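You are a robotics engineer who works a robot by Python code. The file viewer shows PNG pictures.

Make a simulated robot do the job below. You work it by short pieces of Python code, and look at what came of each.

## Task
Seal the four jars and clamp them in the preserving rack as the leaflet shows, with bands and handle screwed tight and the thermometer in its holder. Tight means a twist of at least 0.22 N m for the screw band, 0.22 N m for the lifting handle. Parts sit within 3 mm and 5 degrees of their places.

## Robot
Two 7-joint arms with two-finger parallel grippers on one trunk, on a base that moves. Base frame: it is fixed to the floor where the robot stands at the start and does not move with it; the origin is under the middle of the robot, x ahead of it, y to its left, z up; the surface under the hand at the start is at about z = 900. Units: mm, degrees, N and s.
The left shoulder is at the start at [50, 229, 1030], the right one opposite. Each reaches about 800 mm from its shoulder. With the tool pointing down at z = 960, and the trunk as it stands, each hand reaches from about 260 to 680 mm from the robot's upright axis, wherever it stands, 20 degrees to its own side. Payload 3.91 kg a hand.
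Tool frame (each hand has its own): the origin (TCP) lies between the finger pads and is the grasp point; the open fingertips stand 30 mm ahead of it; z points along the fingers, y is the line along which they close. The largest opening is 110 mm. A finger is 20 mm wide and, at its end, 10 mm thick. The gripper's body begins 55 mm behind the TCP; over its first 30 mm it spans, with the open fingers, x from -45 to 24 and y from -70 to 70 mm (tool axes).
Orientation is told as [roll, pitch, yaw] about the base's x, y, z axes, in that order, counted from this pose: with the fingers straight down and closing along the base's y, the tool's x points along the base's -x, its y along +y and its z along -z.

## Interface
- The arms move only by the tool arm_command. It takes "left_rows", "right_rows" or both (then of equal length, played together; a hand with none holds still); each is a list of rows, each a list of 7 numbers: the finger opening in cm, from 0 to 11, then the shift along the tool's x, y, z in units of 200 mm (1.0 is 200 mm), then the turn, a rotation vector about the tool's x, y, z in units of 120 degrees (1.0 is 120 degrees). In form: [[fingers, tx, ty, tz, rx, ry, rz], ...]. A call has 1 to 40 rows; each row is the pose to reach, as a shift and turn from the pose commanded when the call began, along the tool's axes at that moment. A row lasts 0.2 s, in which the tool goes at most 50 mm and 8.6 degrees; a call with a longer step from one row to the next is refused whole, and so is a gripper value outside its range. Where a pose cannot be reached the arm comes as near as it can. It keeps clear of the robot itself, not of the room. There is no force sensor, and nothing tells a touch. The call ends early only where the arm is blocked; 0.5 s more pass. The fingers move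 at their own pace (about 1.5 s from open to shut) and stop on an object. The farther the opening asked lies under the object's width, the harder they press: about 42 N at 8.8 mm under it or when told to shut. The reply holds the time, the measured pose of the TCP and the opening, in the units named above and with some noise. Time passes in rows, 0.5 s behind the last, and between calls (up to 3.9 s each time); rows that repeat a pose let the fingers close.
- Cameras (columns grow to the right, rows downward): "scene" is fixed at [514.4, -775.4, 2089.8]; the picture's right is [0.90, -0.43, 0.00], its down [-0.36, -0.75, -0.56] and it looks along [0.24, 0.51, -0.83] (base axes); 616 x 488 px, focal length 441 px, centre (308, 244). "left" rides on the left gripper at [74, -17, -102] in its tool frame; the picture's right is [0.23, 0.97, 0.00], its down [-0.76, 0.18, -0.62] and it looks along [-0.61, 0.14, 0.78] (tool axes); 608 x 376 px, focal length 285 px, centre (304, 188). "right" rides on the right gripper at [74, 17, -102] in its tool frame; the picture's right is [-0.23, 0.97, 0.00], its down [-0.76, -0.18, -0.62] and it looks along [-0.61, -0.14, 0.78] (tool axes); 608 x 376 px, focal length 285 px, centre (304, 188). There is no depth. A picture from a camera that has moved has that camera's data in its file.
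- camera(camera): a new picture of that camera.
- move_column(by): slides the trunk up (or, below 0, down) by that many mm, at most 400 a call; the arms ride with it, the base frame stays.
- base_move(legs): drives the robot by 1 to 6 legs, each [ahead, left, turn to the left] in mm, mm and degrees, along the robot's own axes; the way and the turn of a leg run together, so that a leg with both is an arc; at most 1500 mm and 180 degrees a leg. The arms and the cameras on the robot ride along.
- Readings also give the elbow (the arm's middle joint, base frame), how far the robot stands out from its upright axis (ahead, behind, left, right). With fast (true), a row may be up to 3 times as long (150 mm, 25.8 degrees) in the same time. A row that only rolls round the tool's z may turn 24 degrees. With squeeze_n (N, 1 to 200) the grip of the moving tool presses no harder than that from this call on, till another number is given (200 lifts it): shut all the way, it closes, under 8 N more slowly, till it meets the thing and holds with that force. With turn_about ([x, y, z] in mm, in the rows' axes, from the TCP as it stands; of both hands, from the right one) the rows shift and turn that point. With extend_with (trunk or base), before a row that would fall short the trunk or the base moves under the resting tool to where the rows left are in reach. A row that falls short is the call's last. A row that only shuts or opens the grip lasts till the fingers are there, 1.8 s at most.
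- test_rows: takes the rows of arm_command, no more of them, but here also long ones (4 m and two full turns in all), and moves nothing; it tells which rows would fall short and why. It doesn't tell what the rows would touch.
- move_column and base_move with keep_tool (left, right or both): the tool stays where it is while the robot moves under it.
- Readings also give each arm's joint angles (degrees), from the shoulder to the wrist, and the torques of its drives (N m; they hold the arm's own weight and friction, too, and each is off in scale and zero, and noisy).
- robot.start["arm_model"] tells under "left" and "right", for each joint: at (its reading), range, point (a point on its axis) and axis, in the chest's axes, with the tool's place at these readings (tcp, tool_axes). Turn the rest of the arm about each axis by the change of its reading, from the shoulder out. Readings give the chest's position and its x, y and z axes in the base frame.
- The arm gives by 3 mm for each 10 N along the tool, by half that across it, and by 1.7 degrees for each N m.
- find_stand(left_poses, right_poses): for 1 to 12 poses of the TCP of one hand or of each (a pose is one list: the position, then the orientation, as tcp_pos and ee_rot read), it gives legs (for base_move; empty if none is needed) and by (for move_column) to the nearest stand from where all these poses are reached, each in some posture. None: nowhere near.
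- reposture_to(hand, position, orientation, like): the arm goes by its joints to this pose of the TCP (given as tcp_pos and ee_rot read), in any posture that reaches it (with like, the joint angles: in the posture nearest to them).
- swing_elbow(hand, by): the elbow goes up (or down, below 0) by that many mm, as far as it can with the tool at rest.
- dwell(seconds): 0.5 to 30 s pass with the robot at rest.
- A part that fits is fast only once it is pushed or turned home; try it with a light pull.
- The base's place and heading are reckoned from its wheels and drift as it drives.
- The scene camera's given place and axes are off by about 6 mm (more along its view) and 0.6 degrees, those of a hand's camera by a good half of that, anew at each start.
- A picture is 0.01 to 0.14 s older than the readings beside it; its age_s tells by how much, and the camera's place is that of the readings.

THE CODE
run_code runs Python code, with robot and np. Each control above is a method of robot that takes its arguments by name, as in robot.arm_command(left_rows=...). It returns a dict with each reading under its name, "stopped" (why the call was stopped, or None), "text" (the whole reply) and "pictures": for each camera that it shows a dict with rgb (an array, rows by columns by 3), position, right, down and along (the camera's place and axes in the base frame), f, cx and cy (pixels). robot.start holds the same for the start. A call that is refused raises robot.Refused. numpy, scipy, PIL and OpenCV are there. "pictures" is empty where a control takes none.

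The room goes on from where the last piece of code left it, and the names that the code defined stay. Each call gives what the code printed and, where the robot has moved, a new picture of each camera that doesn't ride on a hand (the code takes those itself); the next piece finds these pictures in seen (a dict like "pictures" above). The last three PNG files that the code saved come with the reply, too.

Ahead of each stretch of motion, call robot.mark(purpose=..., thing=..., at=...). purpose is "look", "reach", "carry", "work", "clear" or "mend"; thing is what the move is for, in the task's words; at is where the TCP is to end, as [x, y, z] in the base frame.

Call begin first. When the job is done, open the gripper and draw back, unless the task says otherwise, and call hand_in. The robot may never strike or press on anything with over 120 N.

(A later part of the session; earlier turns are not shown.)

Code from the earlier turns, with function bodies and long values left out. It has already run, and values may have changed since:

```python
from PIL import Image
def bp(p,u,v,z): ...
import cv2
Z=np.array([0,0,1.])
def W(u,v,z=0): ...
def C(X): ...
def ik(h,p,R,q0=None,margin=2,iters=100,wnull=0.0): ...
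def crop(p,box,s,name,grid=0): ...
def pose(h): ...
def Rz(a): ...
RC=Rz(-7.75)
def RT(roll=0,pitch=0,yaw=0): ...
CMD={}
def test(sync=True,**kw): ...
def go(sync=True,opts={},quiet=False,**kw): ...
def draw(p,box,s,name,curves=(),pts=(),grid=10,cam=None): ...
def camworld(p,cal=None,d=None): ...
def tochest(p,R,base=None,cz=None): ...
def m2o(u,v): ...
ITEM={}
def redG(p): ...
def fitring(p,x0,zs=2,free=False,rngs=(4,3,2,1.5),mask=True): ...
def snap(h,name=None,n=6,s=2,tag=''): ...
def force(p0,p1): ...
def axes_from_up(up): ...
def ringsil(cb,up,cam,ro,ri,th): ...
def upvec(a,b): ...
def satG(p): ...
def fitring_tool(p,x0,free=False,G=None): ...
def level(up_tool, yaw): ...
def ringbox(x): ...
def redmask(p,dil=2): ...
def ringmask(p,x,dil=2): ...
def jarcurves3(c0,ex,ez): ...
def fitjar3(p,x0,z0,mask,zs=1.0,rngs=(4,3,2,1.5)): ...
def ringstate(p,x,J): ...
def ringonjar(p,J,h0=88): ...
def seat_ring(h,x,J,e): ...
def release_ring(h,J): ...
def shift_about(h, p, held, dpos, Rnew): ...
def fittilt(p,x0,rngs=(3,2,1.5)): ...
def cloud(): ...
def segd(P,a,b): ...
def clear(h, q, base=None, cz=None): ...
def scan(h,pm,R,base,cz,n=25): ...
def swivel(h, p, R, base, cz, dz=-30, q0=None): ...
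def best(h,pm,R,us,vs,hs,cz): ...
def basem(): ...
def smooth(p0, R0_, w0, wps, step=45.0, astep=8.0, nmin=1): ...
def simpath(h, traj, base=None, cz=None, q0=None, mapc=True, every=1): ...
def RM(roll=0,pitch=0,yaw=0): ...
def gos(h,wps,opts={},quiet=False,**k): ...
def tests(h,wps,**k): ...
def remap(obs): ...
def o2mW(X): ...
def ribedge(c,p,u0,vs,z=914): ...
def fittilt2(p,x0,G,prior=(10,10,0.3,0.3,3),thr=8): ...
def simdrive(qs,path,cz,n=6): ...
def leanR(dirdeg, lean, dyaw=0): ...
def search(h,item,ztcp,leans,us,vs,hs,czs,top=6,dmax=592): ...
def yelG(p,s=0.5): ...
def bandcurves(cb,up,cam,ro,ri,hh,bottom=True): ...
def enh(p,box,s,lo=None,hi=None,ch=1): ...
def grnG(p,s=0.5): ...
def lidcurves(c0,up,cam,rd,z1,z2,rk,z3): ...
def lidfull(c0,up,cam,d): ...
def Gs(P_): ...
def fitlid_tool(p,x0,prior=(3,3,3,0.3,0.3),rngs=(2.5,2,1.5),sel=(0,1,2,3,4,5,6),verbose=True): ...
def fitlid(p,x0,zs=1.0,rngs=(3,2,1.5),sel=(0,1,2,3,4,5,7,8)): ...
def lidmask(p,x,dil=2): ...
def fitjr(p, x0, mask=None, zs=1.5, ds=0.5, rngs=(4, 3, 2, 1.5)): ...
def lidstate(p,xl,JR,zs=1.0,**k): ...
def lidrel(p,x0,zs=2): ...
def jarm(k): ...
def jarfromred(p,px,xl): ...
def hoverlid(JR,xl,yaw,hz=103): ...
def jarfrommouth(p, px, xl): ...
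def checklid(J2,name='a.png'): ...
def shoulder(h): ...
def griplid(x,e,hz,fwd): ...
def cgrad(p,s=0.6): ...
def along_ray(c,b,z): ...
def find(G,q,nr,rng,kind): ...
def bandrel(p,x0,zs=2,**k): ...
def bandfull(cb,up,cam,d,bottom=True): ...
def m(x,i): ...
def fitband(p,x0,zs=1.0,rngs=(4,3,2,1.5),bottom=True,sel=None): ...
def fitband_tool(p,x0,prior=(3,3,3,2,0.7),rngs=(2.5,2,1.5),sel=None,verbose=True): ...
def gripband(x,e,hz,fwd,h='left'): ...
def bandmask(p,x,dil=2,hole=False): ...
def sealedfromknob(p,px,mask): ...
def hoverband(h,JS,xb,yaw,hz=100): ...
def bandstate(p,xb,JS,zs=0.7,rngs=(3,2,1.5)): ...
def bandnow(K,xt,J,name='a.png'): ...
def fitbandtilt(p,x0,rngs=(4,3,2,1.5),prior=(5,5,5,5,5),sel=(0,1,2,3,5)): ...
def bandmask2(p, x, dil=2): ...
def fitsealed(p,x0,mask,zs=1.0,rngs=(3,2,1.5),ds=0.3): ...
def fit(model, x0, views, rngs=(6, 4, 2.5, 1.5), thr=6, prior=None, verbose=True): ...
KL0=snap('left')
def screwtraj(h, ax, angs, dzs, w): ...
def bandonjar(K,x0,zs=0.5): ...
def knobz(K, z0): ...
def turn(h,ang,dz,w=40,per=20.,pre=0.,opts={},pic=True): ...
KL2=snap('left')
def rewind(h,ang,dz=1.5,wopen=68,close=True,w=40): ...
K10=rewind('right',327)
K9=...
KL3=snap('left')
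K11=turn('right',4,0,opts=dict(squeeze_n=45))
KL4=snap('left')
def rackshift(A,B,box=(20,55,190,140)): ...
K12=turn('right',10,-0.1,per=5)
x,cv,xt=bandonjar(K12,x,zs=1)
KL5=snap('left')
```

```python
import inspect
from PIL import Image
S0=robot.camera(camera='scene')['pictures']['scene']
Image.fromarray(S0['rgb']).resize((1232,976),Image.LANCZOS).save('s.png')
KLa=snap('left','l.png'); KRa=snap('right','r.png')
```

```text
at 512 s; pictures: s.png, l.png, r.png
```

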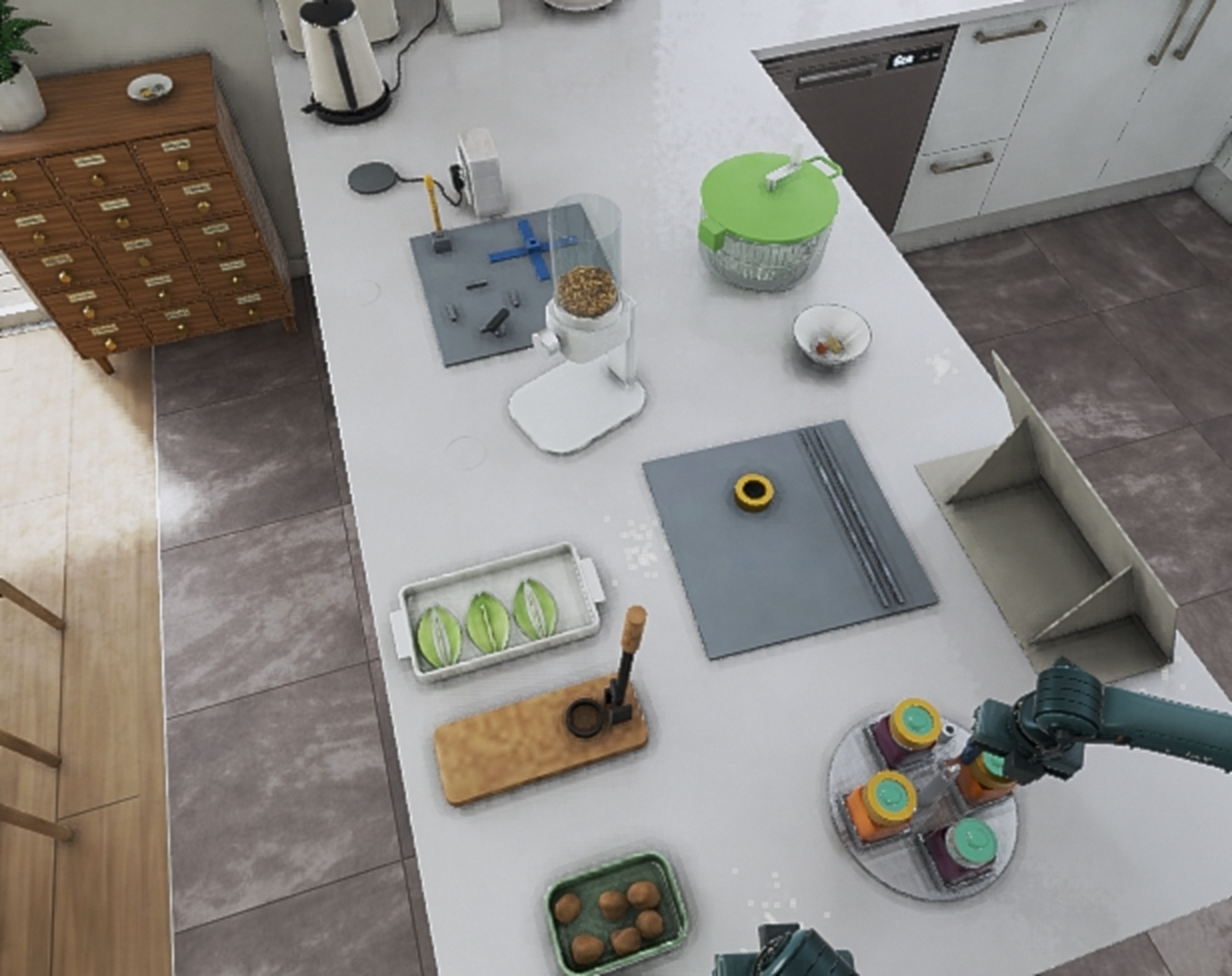

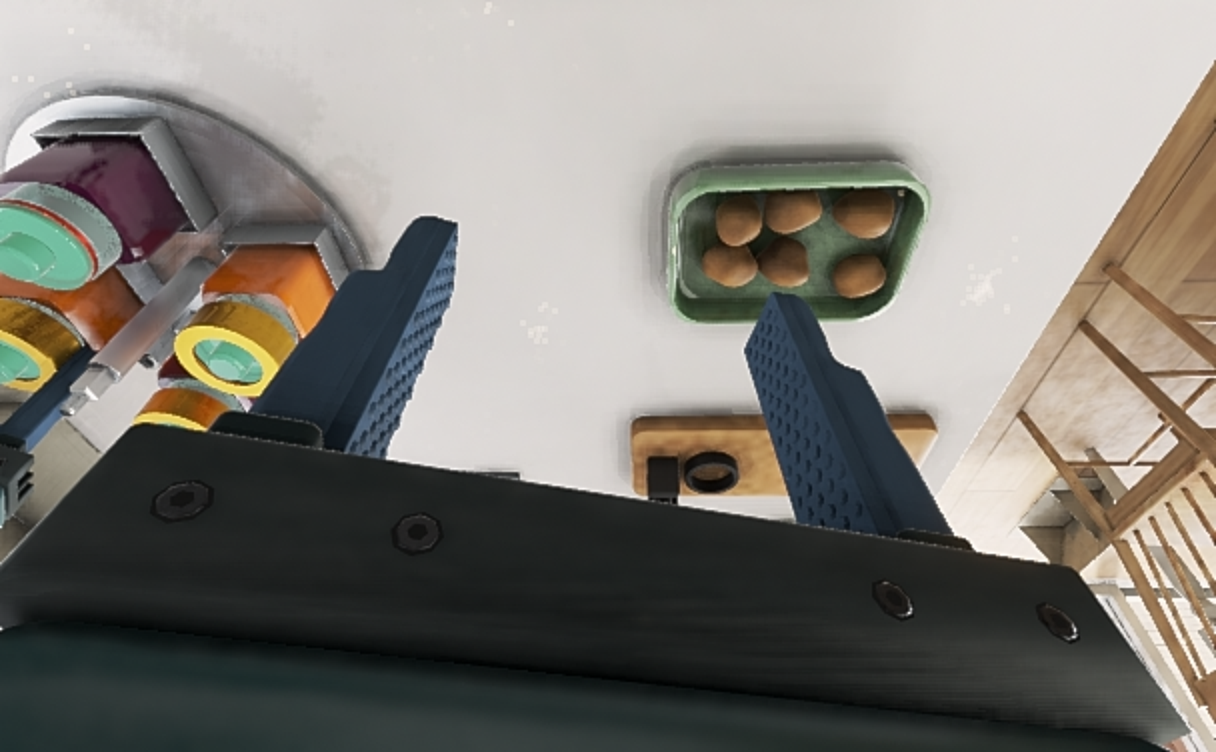

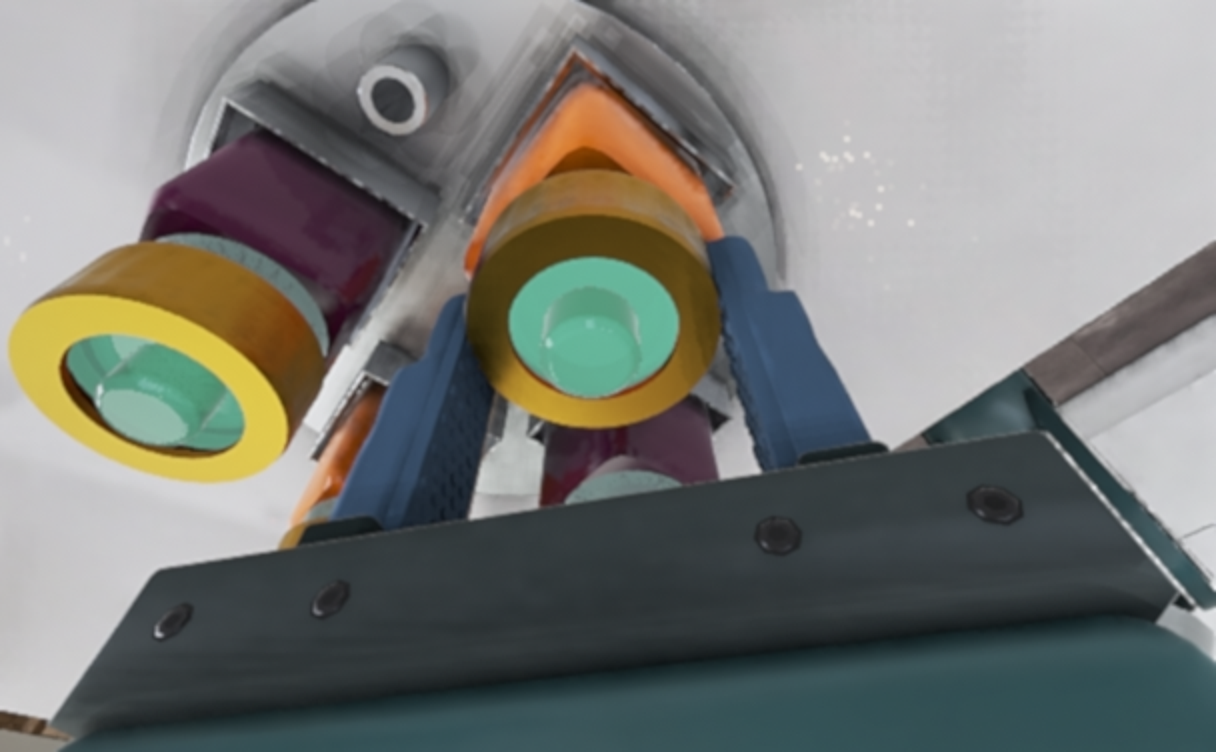

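```python
c=camworld(KRa)
X=C(bp(c,82,192,1012)); print(X, m2o(*jarm('+v')), m2o(*jarm('-u')), m2o(*jarm('+u')), m2o(*ITEM['rack']))
x3,cv=fitband(KRa,[X[0],X[1],988.5],zs=0.7,rngs=(5,3,2,1.5))
x1,cv1=fitband(KRa,[1061,-563,982.5],zs=0.7,rngs=(5,3,2,1.5))
draw(c,(0,60,400,260),3,'a.png',cv+cv1)
print(C(CMD['right'][0]), C(pose('right')[0]), CMD['right'][1].round(3))
def cyaw(R):
    A=RC.T@R; y=A[:,1]; return np.degrees(np.arctan2(-y[0],y[1]))
print(cyaw(CMD['right'][1]), cyaw(pose('right')[1]), cyaw(RT(0,0,122)))
```

```text
[ 991.398233   -488.34844433 1012.        ] [ 987.22741831 -487.22811748] [ 912.8 -561.2] [1061.19930083 -561.65553579] [ 986.99965042 -561.42776789]
fit [ 991.37 -489.92  989.31] n 37 of 138 med 0.52 inl 0.68
fit [1060.39 -562.32  983.34] n 101 of 138 med 0.53 inl 0.83
[1060.51339154 -563.89635344 1015.88183124] [1058.76438612 -564.27881822 1015.9       ] [[ 0.763  0.646  0.   ]
 [ 0.646 -0.763  0.   ]
 [ 0.     0.    -1.   ]]
-131.99999999999994 -129.65 122.0
at 512 s; pictures: a.png
```

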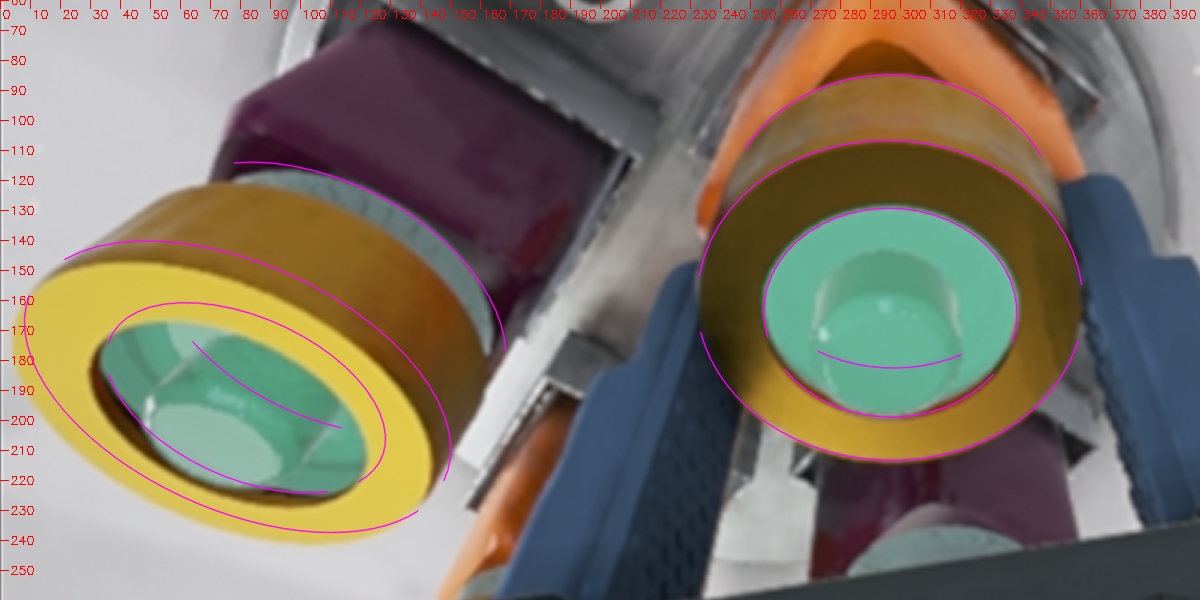

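```python
x3,cv=fitband(KRa,[987.5,-488,989.],zs=0.7,rngs=(5,3,2,1.5),sel=(0,1,2,3,5))
draw(c,(0,60,400,260),3,'a.png',cv+cv1)
# plan: release, lift, over to +v while unwinding
p0,R0c=CMD['right']
P3=W(x3[0],x3[1],988+34)
q,e=ik('right',*tochest(P3,RT(0,0,122),None,None),np.array([101.9,29.4,-108.8,84.4,-77.7,78.3,-160]));print(q.round(),e)
P4=W(912.8,-561.2,1022)
q,e=ik('right',*tochest(P4,RT(0,0,122),None,None),np.array([101.9,29.4,-108.8,84.4,-77.7,78.3,-160]));print(q.round(),e)
```

```text
fit [ 985.42 -488.32  988.72] n 123 of 126 med 0.29 inl 0.97
[  90.    9.  -90.   51.  -90.   90. -170.] 1.438140806780888
[ 100.    6. -106.   69.  -75.   80. -153.] 0.04057507347744807
at 512 s; pictures: a.png
```

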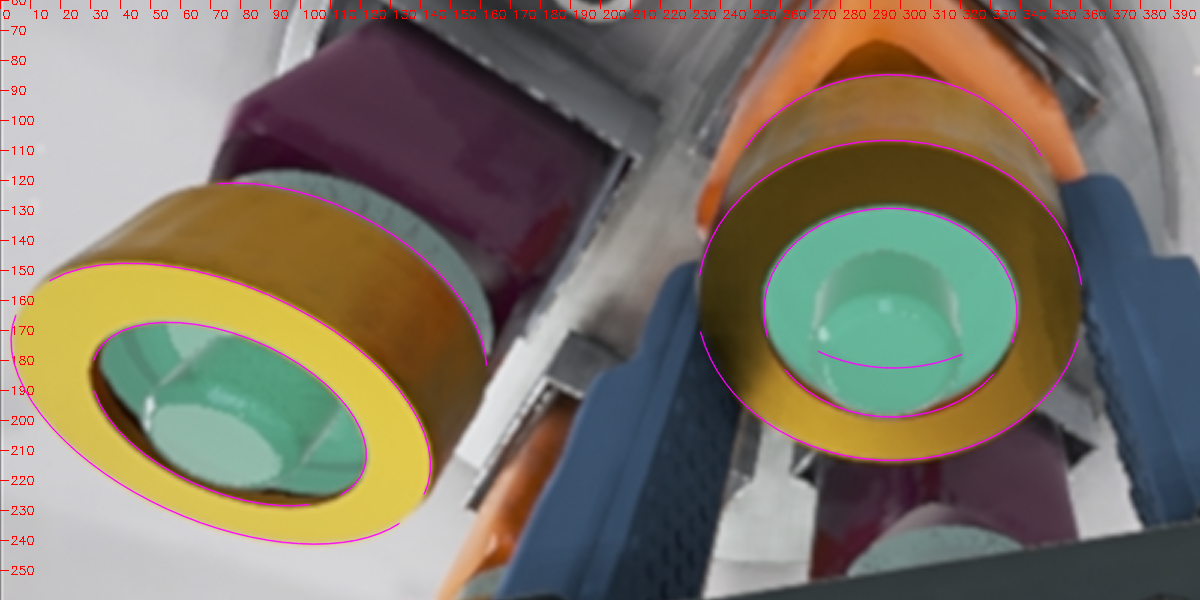

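```python
def hop(h,P1,yaw0,yaw1,zt=1092,w=76,z1=None,per=8.3):
    # let go, rise, travel over the post and come down, the wrist unwinding all the way
    p0,R0c=CMD[h]; n=int(np.ceil(abs(yaw1-yaw0)/per)); t=np.arange(1,n+1)/n
    ss=lambda x:(lambda y:y*y*(3-2*y))(np.clip(x,0,1))
    out=[(p0,R0c,w)]*2
    for a in t:
        s=ss((a-0.25)/0.5); p=p0+(P1-p0)*s
        p[2]=p0[2]+(zt-p0[2])*ss(a/0.33)+(P1[2]-zt)*ss((a-0.72)/0.28)
        out.append((p,Rz((yaw1-yaw0)*a)@R0c,w))
    return out
tr=hop('right',W(985.6,-488.2,1052),-132,108)
print(len(tr)); simpath('right',tr,every=3)
print(test(sync=False,right=tr))
```

```text
31
0 [1061. -564. 1016.] [ 102.   29. -109.   84.  -78.   78.   93.] 0.0 [223. 116.  49.  20. 124.]
3 [1061. -564. 1024.] [ 102.   30. -108.   84.  -78.   80.   77.] 0.0 [224. 123.  56.  22. 127.]
6 [1061. -564. 1057.] [ 104.   30. -105.   84.  -77.   84.   52.] 0.0 [230. 153.  81.  53. 142.]
9 [1060. -563. 1087.] [ 106.   30. -102.   83.  -76.   88.   26.] 0.0 [235. 173. 107.  87. 151.]
12 [1048. -551. 1092.] [ 105.   27. -100.   78.  -76.   89.    1.] 0.0 [227. 175. 107.  93. 147.]
15 [1027. -530. 1092.] [103.  21. -98.  70. -77.  91. -26.] 0.0 [215. 178. 103.  89. 147.]
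18 [1004. -507. 1092.] [101.  14. -97.  59. -78.  92. -55.] 0.0 [211. 178. 104.  88. 152.]
21 [ 989. -491. 1092.] [100.   8. -96.  50. -79.  93. -83.] 0.0 [214. 175. 109.  92. 151.]
24 [ 986. -488. 1085.] [  99.    7.  -95.   48.  -81.   93. -108.] 0.0 [213. 168. 105.  95. 134.]
27 [ 986. -488. 1064.] [  97.    8.  -95.   49.  -82.   91. -133.] 0.0 [208. 150.  86.  84. 105.]
30 [ 986. -488. 1052.] [  95.    8.  -95.   50.  -83.   90. -157.] 0.0 [205. 139.  76.  73.  91.]
31 rows: every row is in reach
{'stopped': None, 'text': 'every row is in reach', 'every row is in reach': '', 'pictures': {}}
at 512 s; pictures: scene
```

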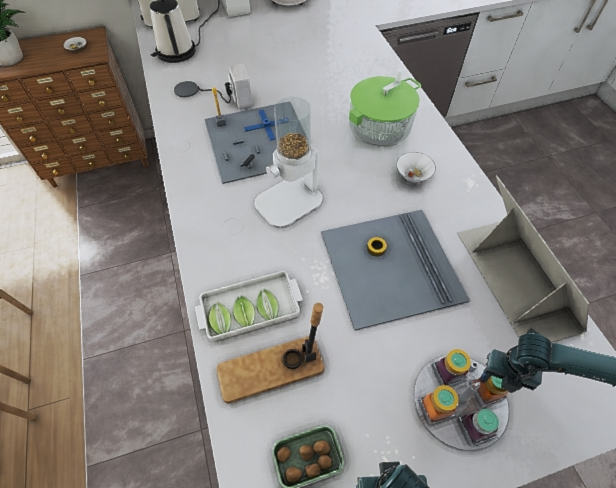

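```python
robot.mark(purpose='reach',thing='screw band on the far jar',at=[float(v) for v in W(985.6,-488.2,1022)])
go(sync=False,right=tr)
K=snap('right','r.png'); print(K['tau'])
x3,cv,xt=bandonjar(K,[985.5,-488.3,988.7])
draw(camworld(K),(210,30,410,230),4,'a.png',cv)
KL=snap('left'); print(rackshift(KL0,KL))
```

```text
right n 31 t 518.7 at [ 986.8 -486.9 1051. ] err [ 1.2  1.3 -1. ] [-0.1  -0.03  0.25] w 75.6 q [95.3, 7.9, -94.5, 49.4, -83.5, 90.7, -157.6] cz 1209.6
[16.86 -0.01  3.72  0.1   0.06  0.    0.06]
fit [ 986.32 -488.87  988.32] n 118 of 126 med 0.34 inl 0.74
band in tool [ 1.23 -0.28 62.63]
(-0.03, -0.21)
at 519 s; pictures: scene, r.png, a.png
```

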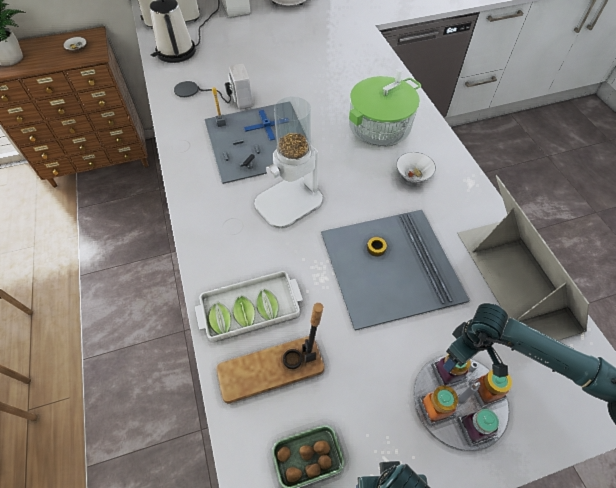

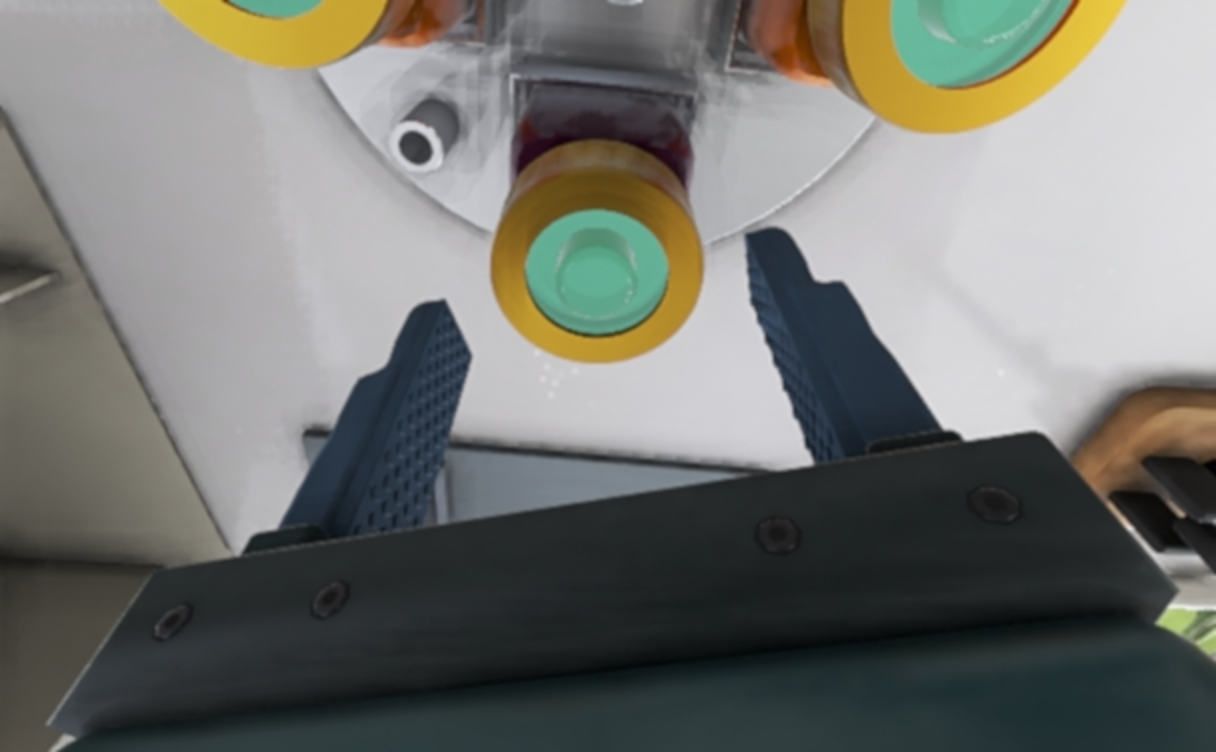

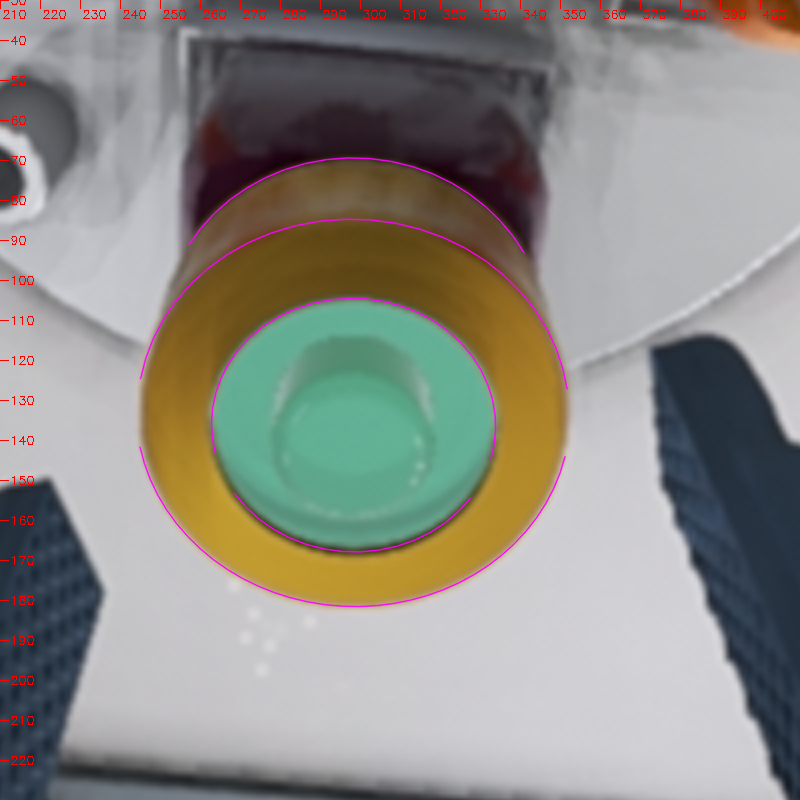

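```python
P=W(985.9,-489.0,1022.3)
go(sync=False,opts=dict(squeeze_n=40),right=[dict(p=P,w=70,n=2),dict(w=40,n=3)])
K=snap('right'); x3,cv,xt=bandonjar(K,x3); print(K['w'],K['tau'])
if np.abs(xt[:2]).max()<1.8 and 56<K['w']<60:
    robot.mark(purpose='work',thing='screw band on the far jar',at=[float(v) for v in P-Z*6])
    K=turn('right',322,-3.6,pre=-2)
    x3b,cv,xt=bandonjar(K,[x3[0],x3[1],x3[2]-3.5]); 
draw(camworld(K),(210,50,410,230),4,'a.png',cv)
KL=snap('left'); print(rackshift(KL0,KL))
```

```text
right n 5 t 520.4 at [ 986.3 -489.1 1021.7] err [ 0.4 -0.1 -0.6] [-0.1  -0.03  0.25] w 58.3 q [92.6, 8.4, -95.5, 50.4, -84.7, 87.8, -157.1] cz 1209.6
fit [ 986.98 -488.4   989.59] n 100 of 126 med 0.31 inl 0.77
band in tool [-0.43 -0.18 32.  ]
58.3 [17.73 -1.09  3.85 -0.87  0.02 -0.05  0.01]
q7 164.3 tau [16.16 -0.5   2.81 -1.02  0.07  0.23  0.1 ] z 1017.7 err [ 0.8 -1.2  1. ] [-0.07 -0.07 -0.25] w 58.3 t 524.5
fit [ 985.99 -489.42  985.55] n 100 of 126 med 0.31 inl 0.8
band in tool [-0.58 -0.12 32.08]
(0.04, 0.21)
at 524 s; pictures: scene, a.png
```

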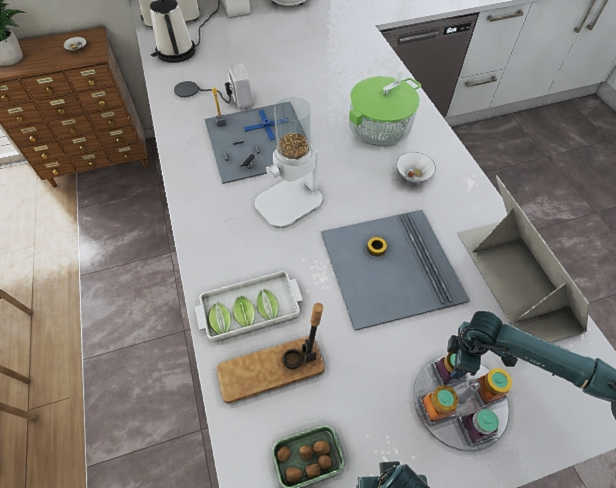

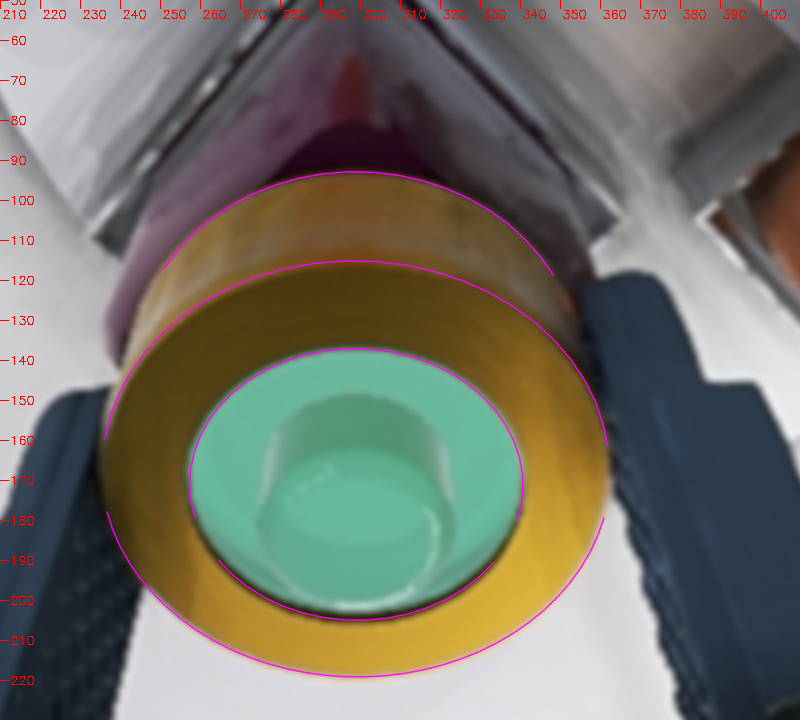

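```python
K=rewind('right',282)
x3,cv,xt=bandonjar(K,x3b); print(K['w'],K['tau'],K['q'])
if np.abs(xt[:2]).max()<1.8 and 56<K['w']<60:
    K=turn('right',228,-2.5,pre=-1.2)
    x3b,cv,xt=bandonjar(K,[x3[0],x3[1],x3[2]-2.5]); 
draw(camworld(K),(210,50,410,230),4,'a.png',cv)
KL=snap('left'); print(rackshift(KL0,KL))
```

```text
right n 19 t 528.9 at [ 986.3 -490.1 1017.4] err [ 0.4 -1.1 -0.8] [-0.04 -0.09  0.25] w 57.1 q [92.3, 8.2, -96.8, 50.3, -84.1, 86.6, -117.1] cz 1212.6
fit [ 986.89 -489.15  985.15] n 103 of 126 med 0.31 inl 0.83
band in tool [-0.28 -0.25 31.61]
57.1 [17.06 -0.31  3.99 -0.12  0.11  0.    0.1 ] [92.3, 8.2, -96.8, 50.3, -84.1, 86.6, -117.1]
q7 110.2 tau [14.74 -0.78  2.87  0.06  0.69  0.53  0.38] z 1014.3 err [ 1.7  1.7 -0.2] [0.1  0.02 0.25] w 57.1 t 532.0
fit [ 986.36 -488.23  982.89] n 108 of 126 med 0.4 inl 0.73
band in tool [-0.44  0.01 31.66]
(0.07, 0.24)
at 532 s; pictures: scene, a.png
```

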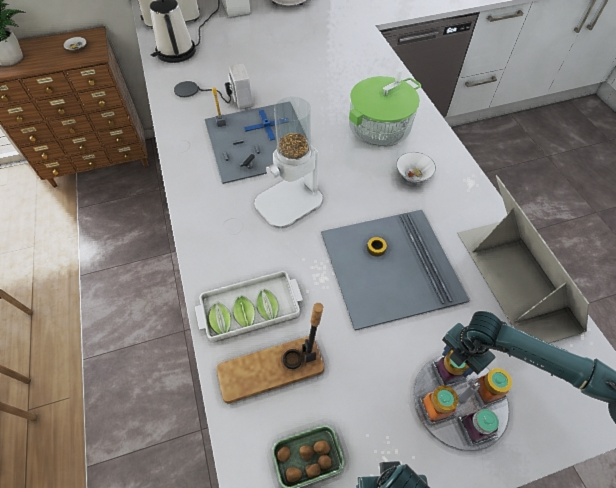

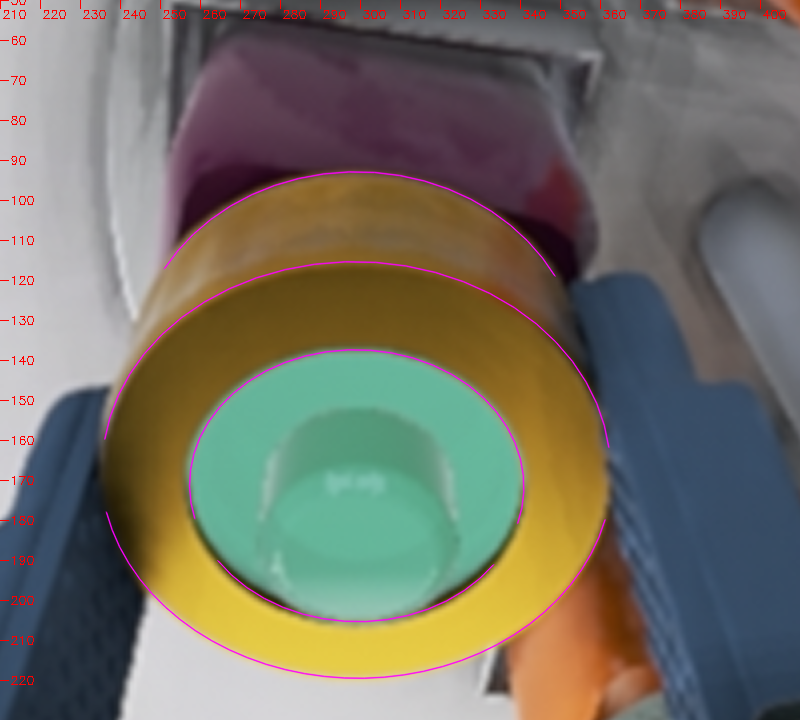

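```python
K=turn('right',6,0)
x3b,cv,xt=bandonjar(K,x3b); KL=snap('left'); print(rackshift(KL0,KL))
def taus(h,n=6):
    out=[]
    for i in range(n):
        r=robot.camera(camera=h); 
        if h+'_joint torques' in r: out.append(r[h+'_joint torques'])
    return np.array(out)
print(taus('right',4))
```

```text
q7 115.1 tau [15.34 -0.12  3.3  -1.54  0.44  0.38  0.87] z 1014.3 err [ 1.3  1.6 -0.2] [ 0.21 -0.07  1.65] w 57.1 t 532.5
fit [ 986.19 -488.2   983.1 ] n 108 of 126 med 0.39 inl 0.78
band in tool [-0.14 -0.07 31.72]
(-0.0, 0.14)
[]
at 532 s; pictures: scene
```

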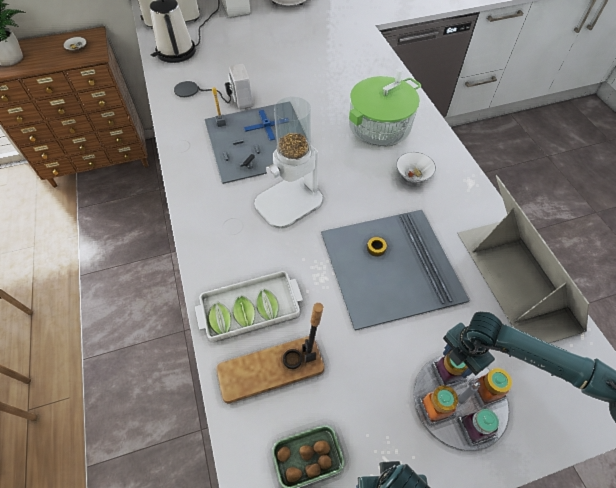

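```python
print(cyaw(CMD['right'][1]))
tr=hop('right',W(912.3,-561.5,1052),-166,104)
print(len(tr)); q=simpath('right',tr,every=6)
t=test(sync=False,right=tr)
if 'every row is in reach' in t['text'] and q[6]>-165:
    robot.mark(purpose='reach',thing='screw band on the left jar',at=[float(v) for v in W(912.3,-561.5,1022)])
    go(sync=False,right=tr)
    K=snap('right','r.png'); print(K['tau'])
    x4,cv,xt=bandonjar(K,[912.5,-561.5,988.5])
    draw(camworld(K),(210,30,410,230),4,'a.png',cv)
```

```text
-165.99999999999997
35
0 [ 986. -489. 1014.] [  96.    8. -105.   51.  -76.   83.  117.] 0.0 [204. 108.  46.  11.  99.]
6 [ 986. -489. 1049.] [  98.    8. -102.   50.  -77.   87.   76.] 0.0 [209. 138.  72.  52. 139.]
12 [ 980. -494. 1092.] [101.   8. -98.  50. -77.  92.  27.] 0.0 [218. 175. 108.  94. 180.]
18 [ 946. -529. 1092.] [101.   8. -95.  60. -79.  92. -12.] 0.0 [217. 172. 103.  89. 173.]
24 [ 915. -559. 1092.] [100.   7. -93.  66. -80.  93. -53.] 0.0 [218. 175. 111.  95. 184.]
30 [ 912. -561. 1068.] [  97.    7.  -92.   68.  -83.   92. -101.] 0.0 [210. 153.  91.  63. 161.]
34 [ 912. -561. 1052.] [  95.    7.  -92.   68.  -85.   91. -134.] 0.0 [205. 139.  78.  51. 134.]
35 rows: every row is in reach
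right n 35 t 540.2 at [ 912.  -562.  1048.3] err [-0.3 -0.5 -3.7] [ 0.02 -0.1   0.15] w 75.8 q [94.3, 7.4, -91.8, 68.2, -85.7, 90.5, -134.0] cz 1213.5
[16.32  0.25  4.68 -0.18  0.08  0.12  0.1 ]
fit [ 911.99 -562.47  988.02] n 116 of 126 med 0.28 inl 0.78
band in tool [ 0.64  0.93 61.57]
at 540 s; pictures: scene, r.png, a.png
```

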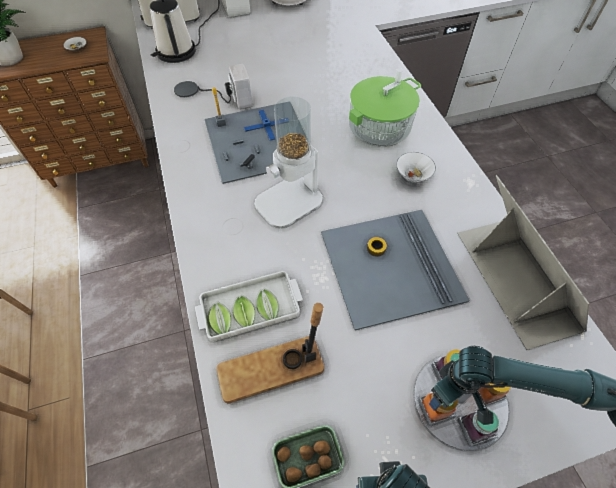

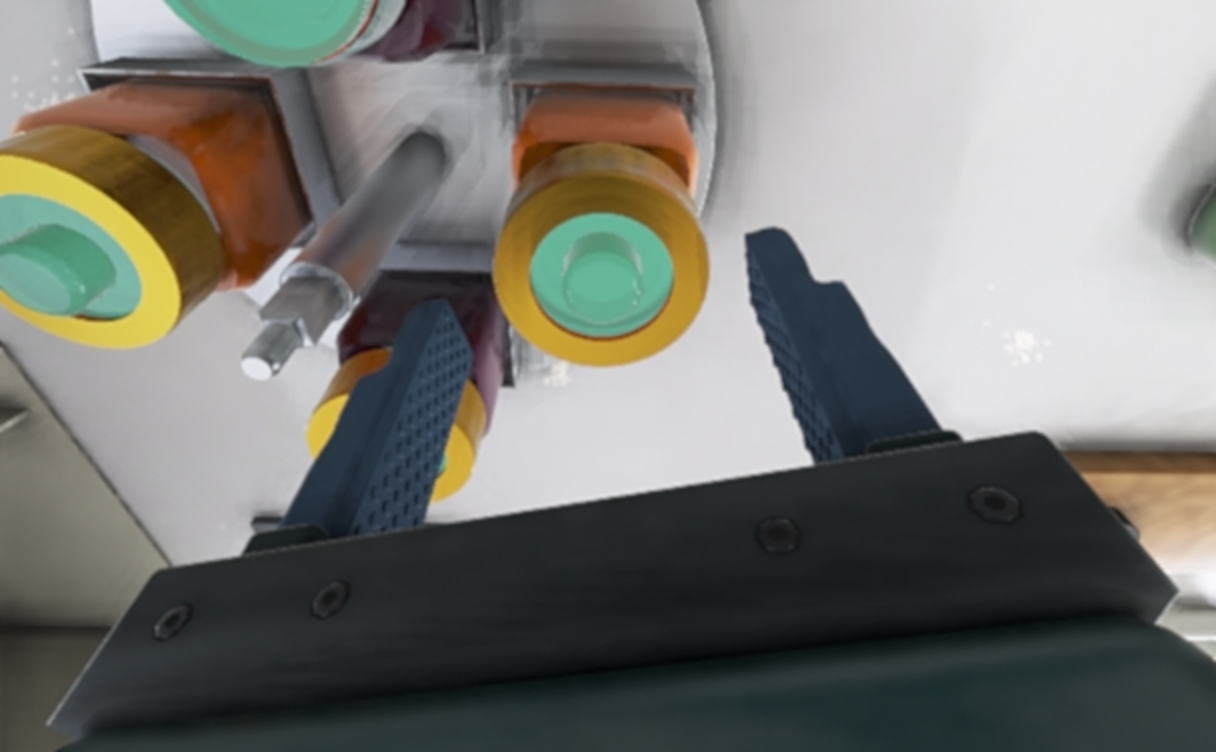

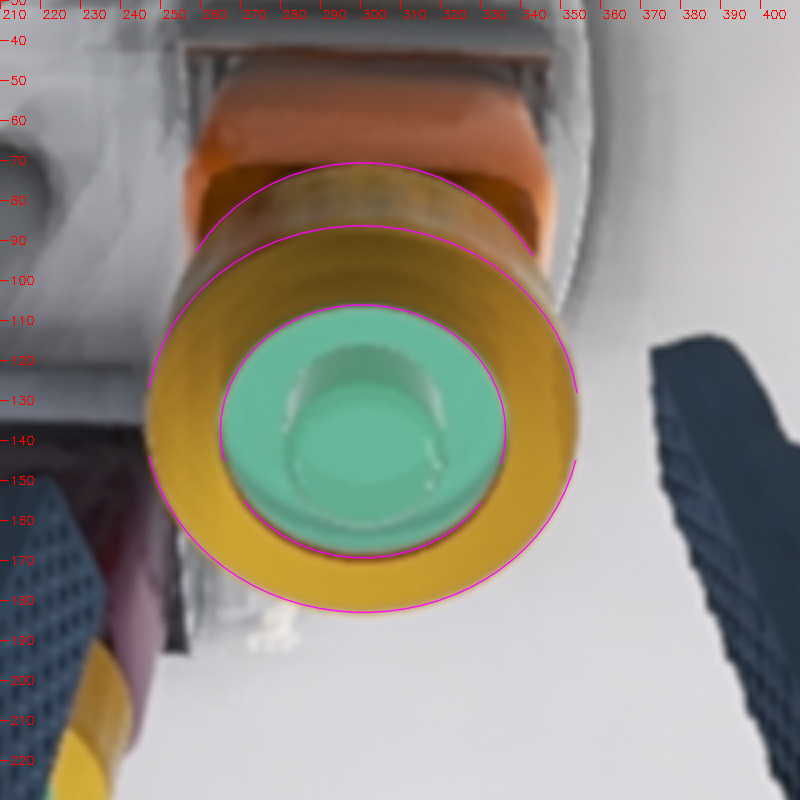

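```python
KPa=K
P=W(911.9,-562.2,1023.3)
go(sync=False,opts=dict(squeeze_n=40),right=[dict(p=P,w=70,n=2),dict(w=40,n=3)])
K=snap('right'); x4,cv,xt=bandonjar(K,x4); print(K['w'],K['tau'])
if np.abs(xt[:2]).max()<1.8 and 56<K['w']<60:
    robot.mark(purpose='work',thing='screw band on the left jar',at=[float(v) for v in P-Z*6])
    K=turn('right',298,-3.3,pre=-2); KPb=K
    x4b,cv,xt=bandonjar(K,[x4[0],x4[1],x4[2]-3.3]); 
    if x4[2]-x4b[2]>2.2 and K['tau'][6]<0.25:
        K=rewind('right',295)
        x4,cv,xt=bandonjar(K,x4b); print(K['w'],K['tau'],K['q']); KPc=K
        if np.abs(xt[:2]).max()<1.8 and 56<K['w']<60:
            K=turn('right',250,-2.8,pre=-1.2)
            x4b,cv,xt=bandonjar(K,[x4[0],x4[1],x4[2]-2.8]); 
draw(camworld(K),(210,50,410,230),4,'a.png',cv)
KL=snap('left'); print(rackshift(KL0,KL))
```

```text
right n 5 t 542.3 at [ 911.  -561.8 1021.9] err [-0.9  0.4 -1.4] [ 0.02 -0.1   0.05] w 58.1 q [91.8, 7.2, -93.2, 68.4, -87.3, 88.0, -133.8] cz 1213.5
fit [ 911.98 -562.64  988.66] n 91 of 126 med 0.24 inl 0.88
band in tool [ 0.66 -0.16 33.29]
58.1 [16.15 -0.5   5.19 -0.1   0.09  0.11 -0.03]
q7 163.7 tau [14.95  0.05  4.16 -1.31  0.22  0.28  0.03] z 1019.3 err [0.5 0.3 1.3] [0.17 0.15 0.15] w 58.1 t 546.1
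fit [ 912.17 -562.03  985.5 ] n 96 of 126 med 0.32 inl 0.78
band in tool [ 0.49 -0.1  33.37]
right n 20 t 550.7 at [ 911.9 -561.5 1019.3] err [ 0.   0.7 -0.2] [0.2  0.04 0.05] w 57.9 q [92.1, 7.5, -93.8, 69.0, -87.0, 87.3, -130.5] cz 1211.9
fit [ 912.59 -560.99  985.58] n 96 of 126 med 0.3 inl 0.79
band in tool [-0.48 -0.28 33.67]
57.9 [15.81 -0.2   4.66  0.12  0.03  0.09  0.08] [92.1, 7.5, -93.8, 69.0, -87.0, 87.3, -130.5]
q7 118.9 tau [14.73 -0.16  3.8   0.37  0.46  0.16  0.32] z 1016.7 err [-0.2  0.6  1.2] [ 0.26 -0.1   0.25] w 57.9 t 554.2
fit [ 911.45 -561.79  982.77] n 100 of 126 med 0.27 inl 0.79
band in tool [-0.76 -0.26 33.89]
(0.13, 0.2)
at 554 s; pictures: scene, a.png
```

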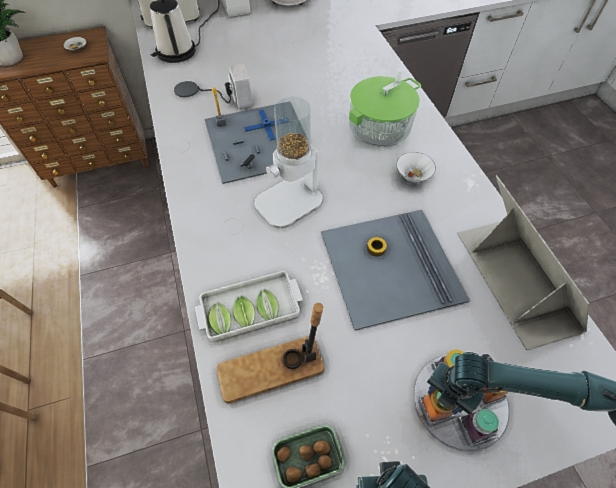

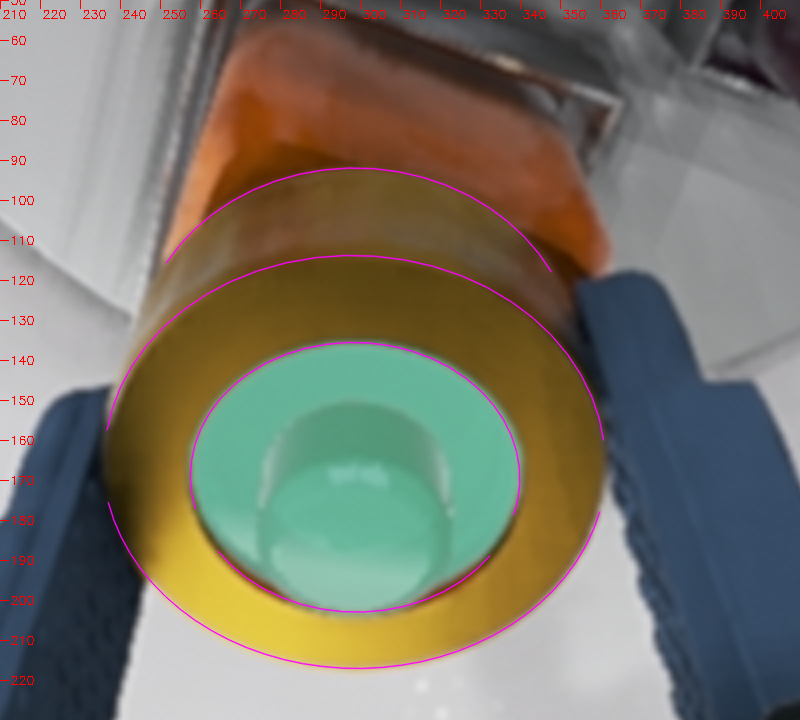

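```python
K=turn('right',7,0)
x4b,cv,xt=bandonjar(K,x4b); KL=snap('left'); print(rackshift(KL0,KL))
```

```text
q7 124.4 tau [13.9   0.25  3.38 -1.02  0.39  0.07  0.91] z 1016.6 err [-0.5  0.6  1.1] [0.19 0.06 1.55] w 58.0 t 554.7
fit [ 911.39 -562.    982.91] n 97 of 126 med 0.29 inl 0.74
band in tool [-0.56 -0.26 33.79]
(0.05, 0.16)
at 555 s; pictures: scene
```

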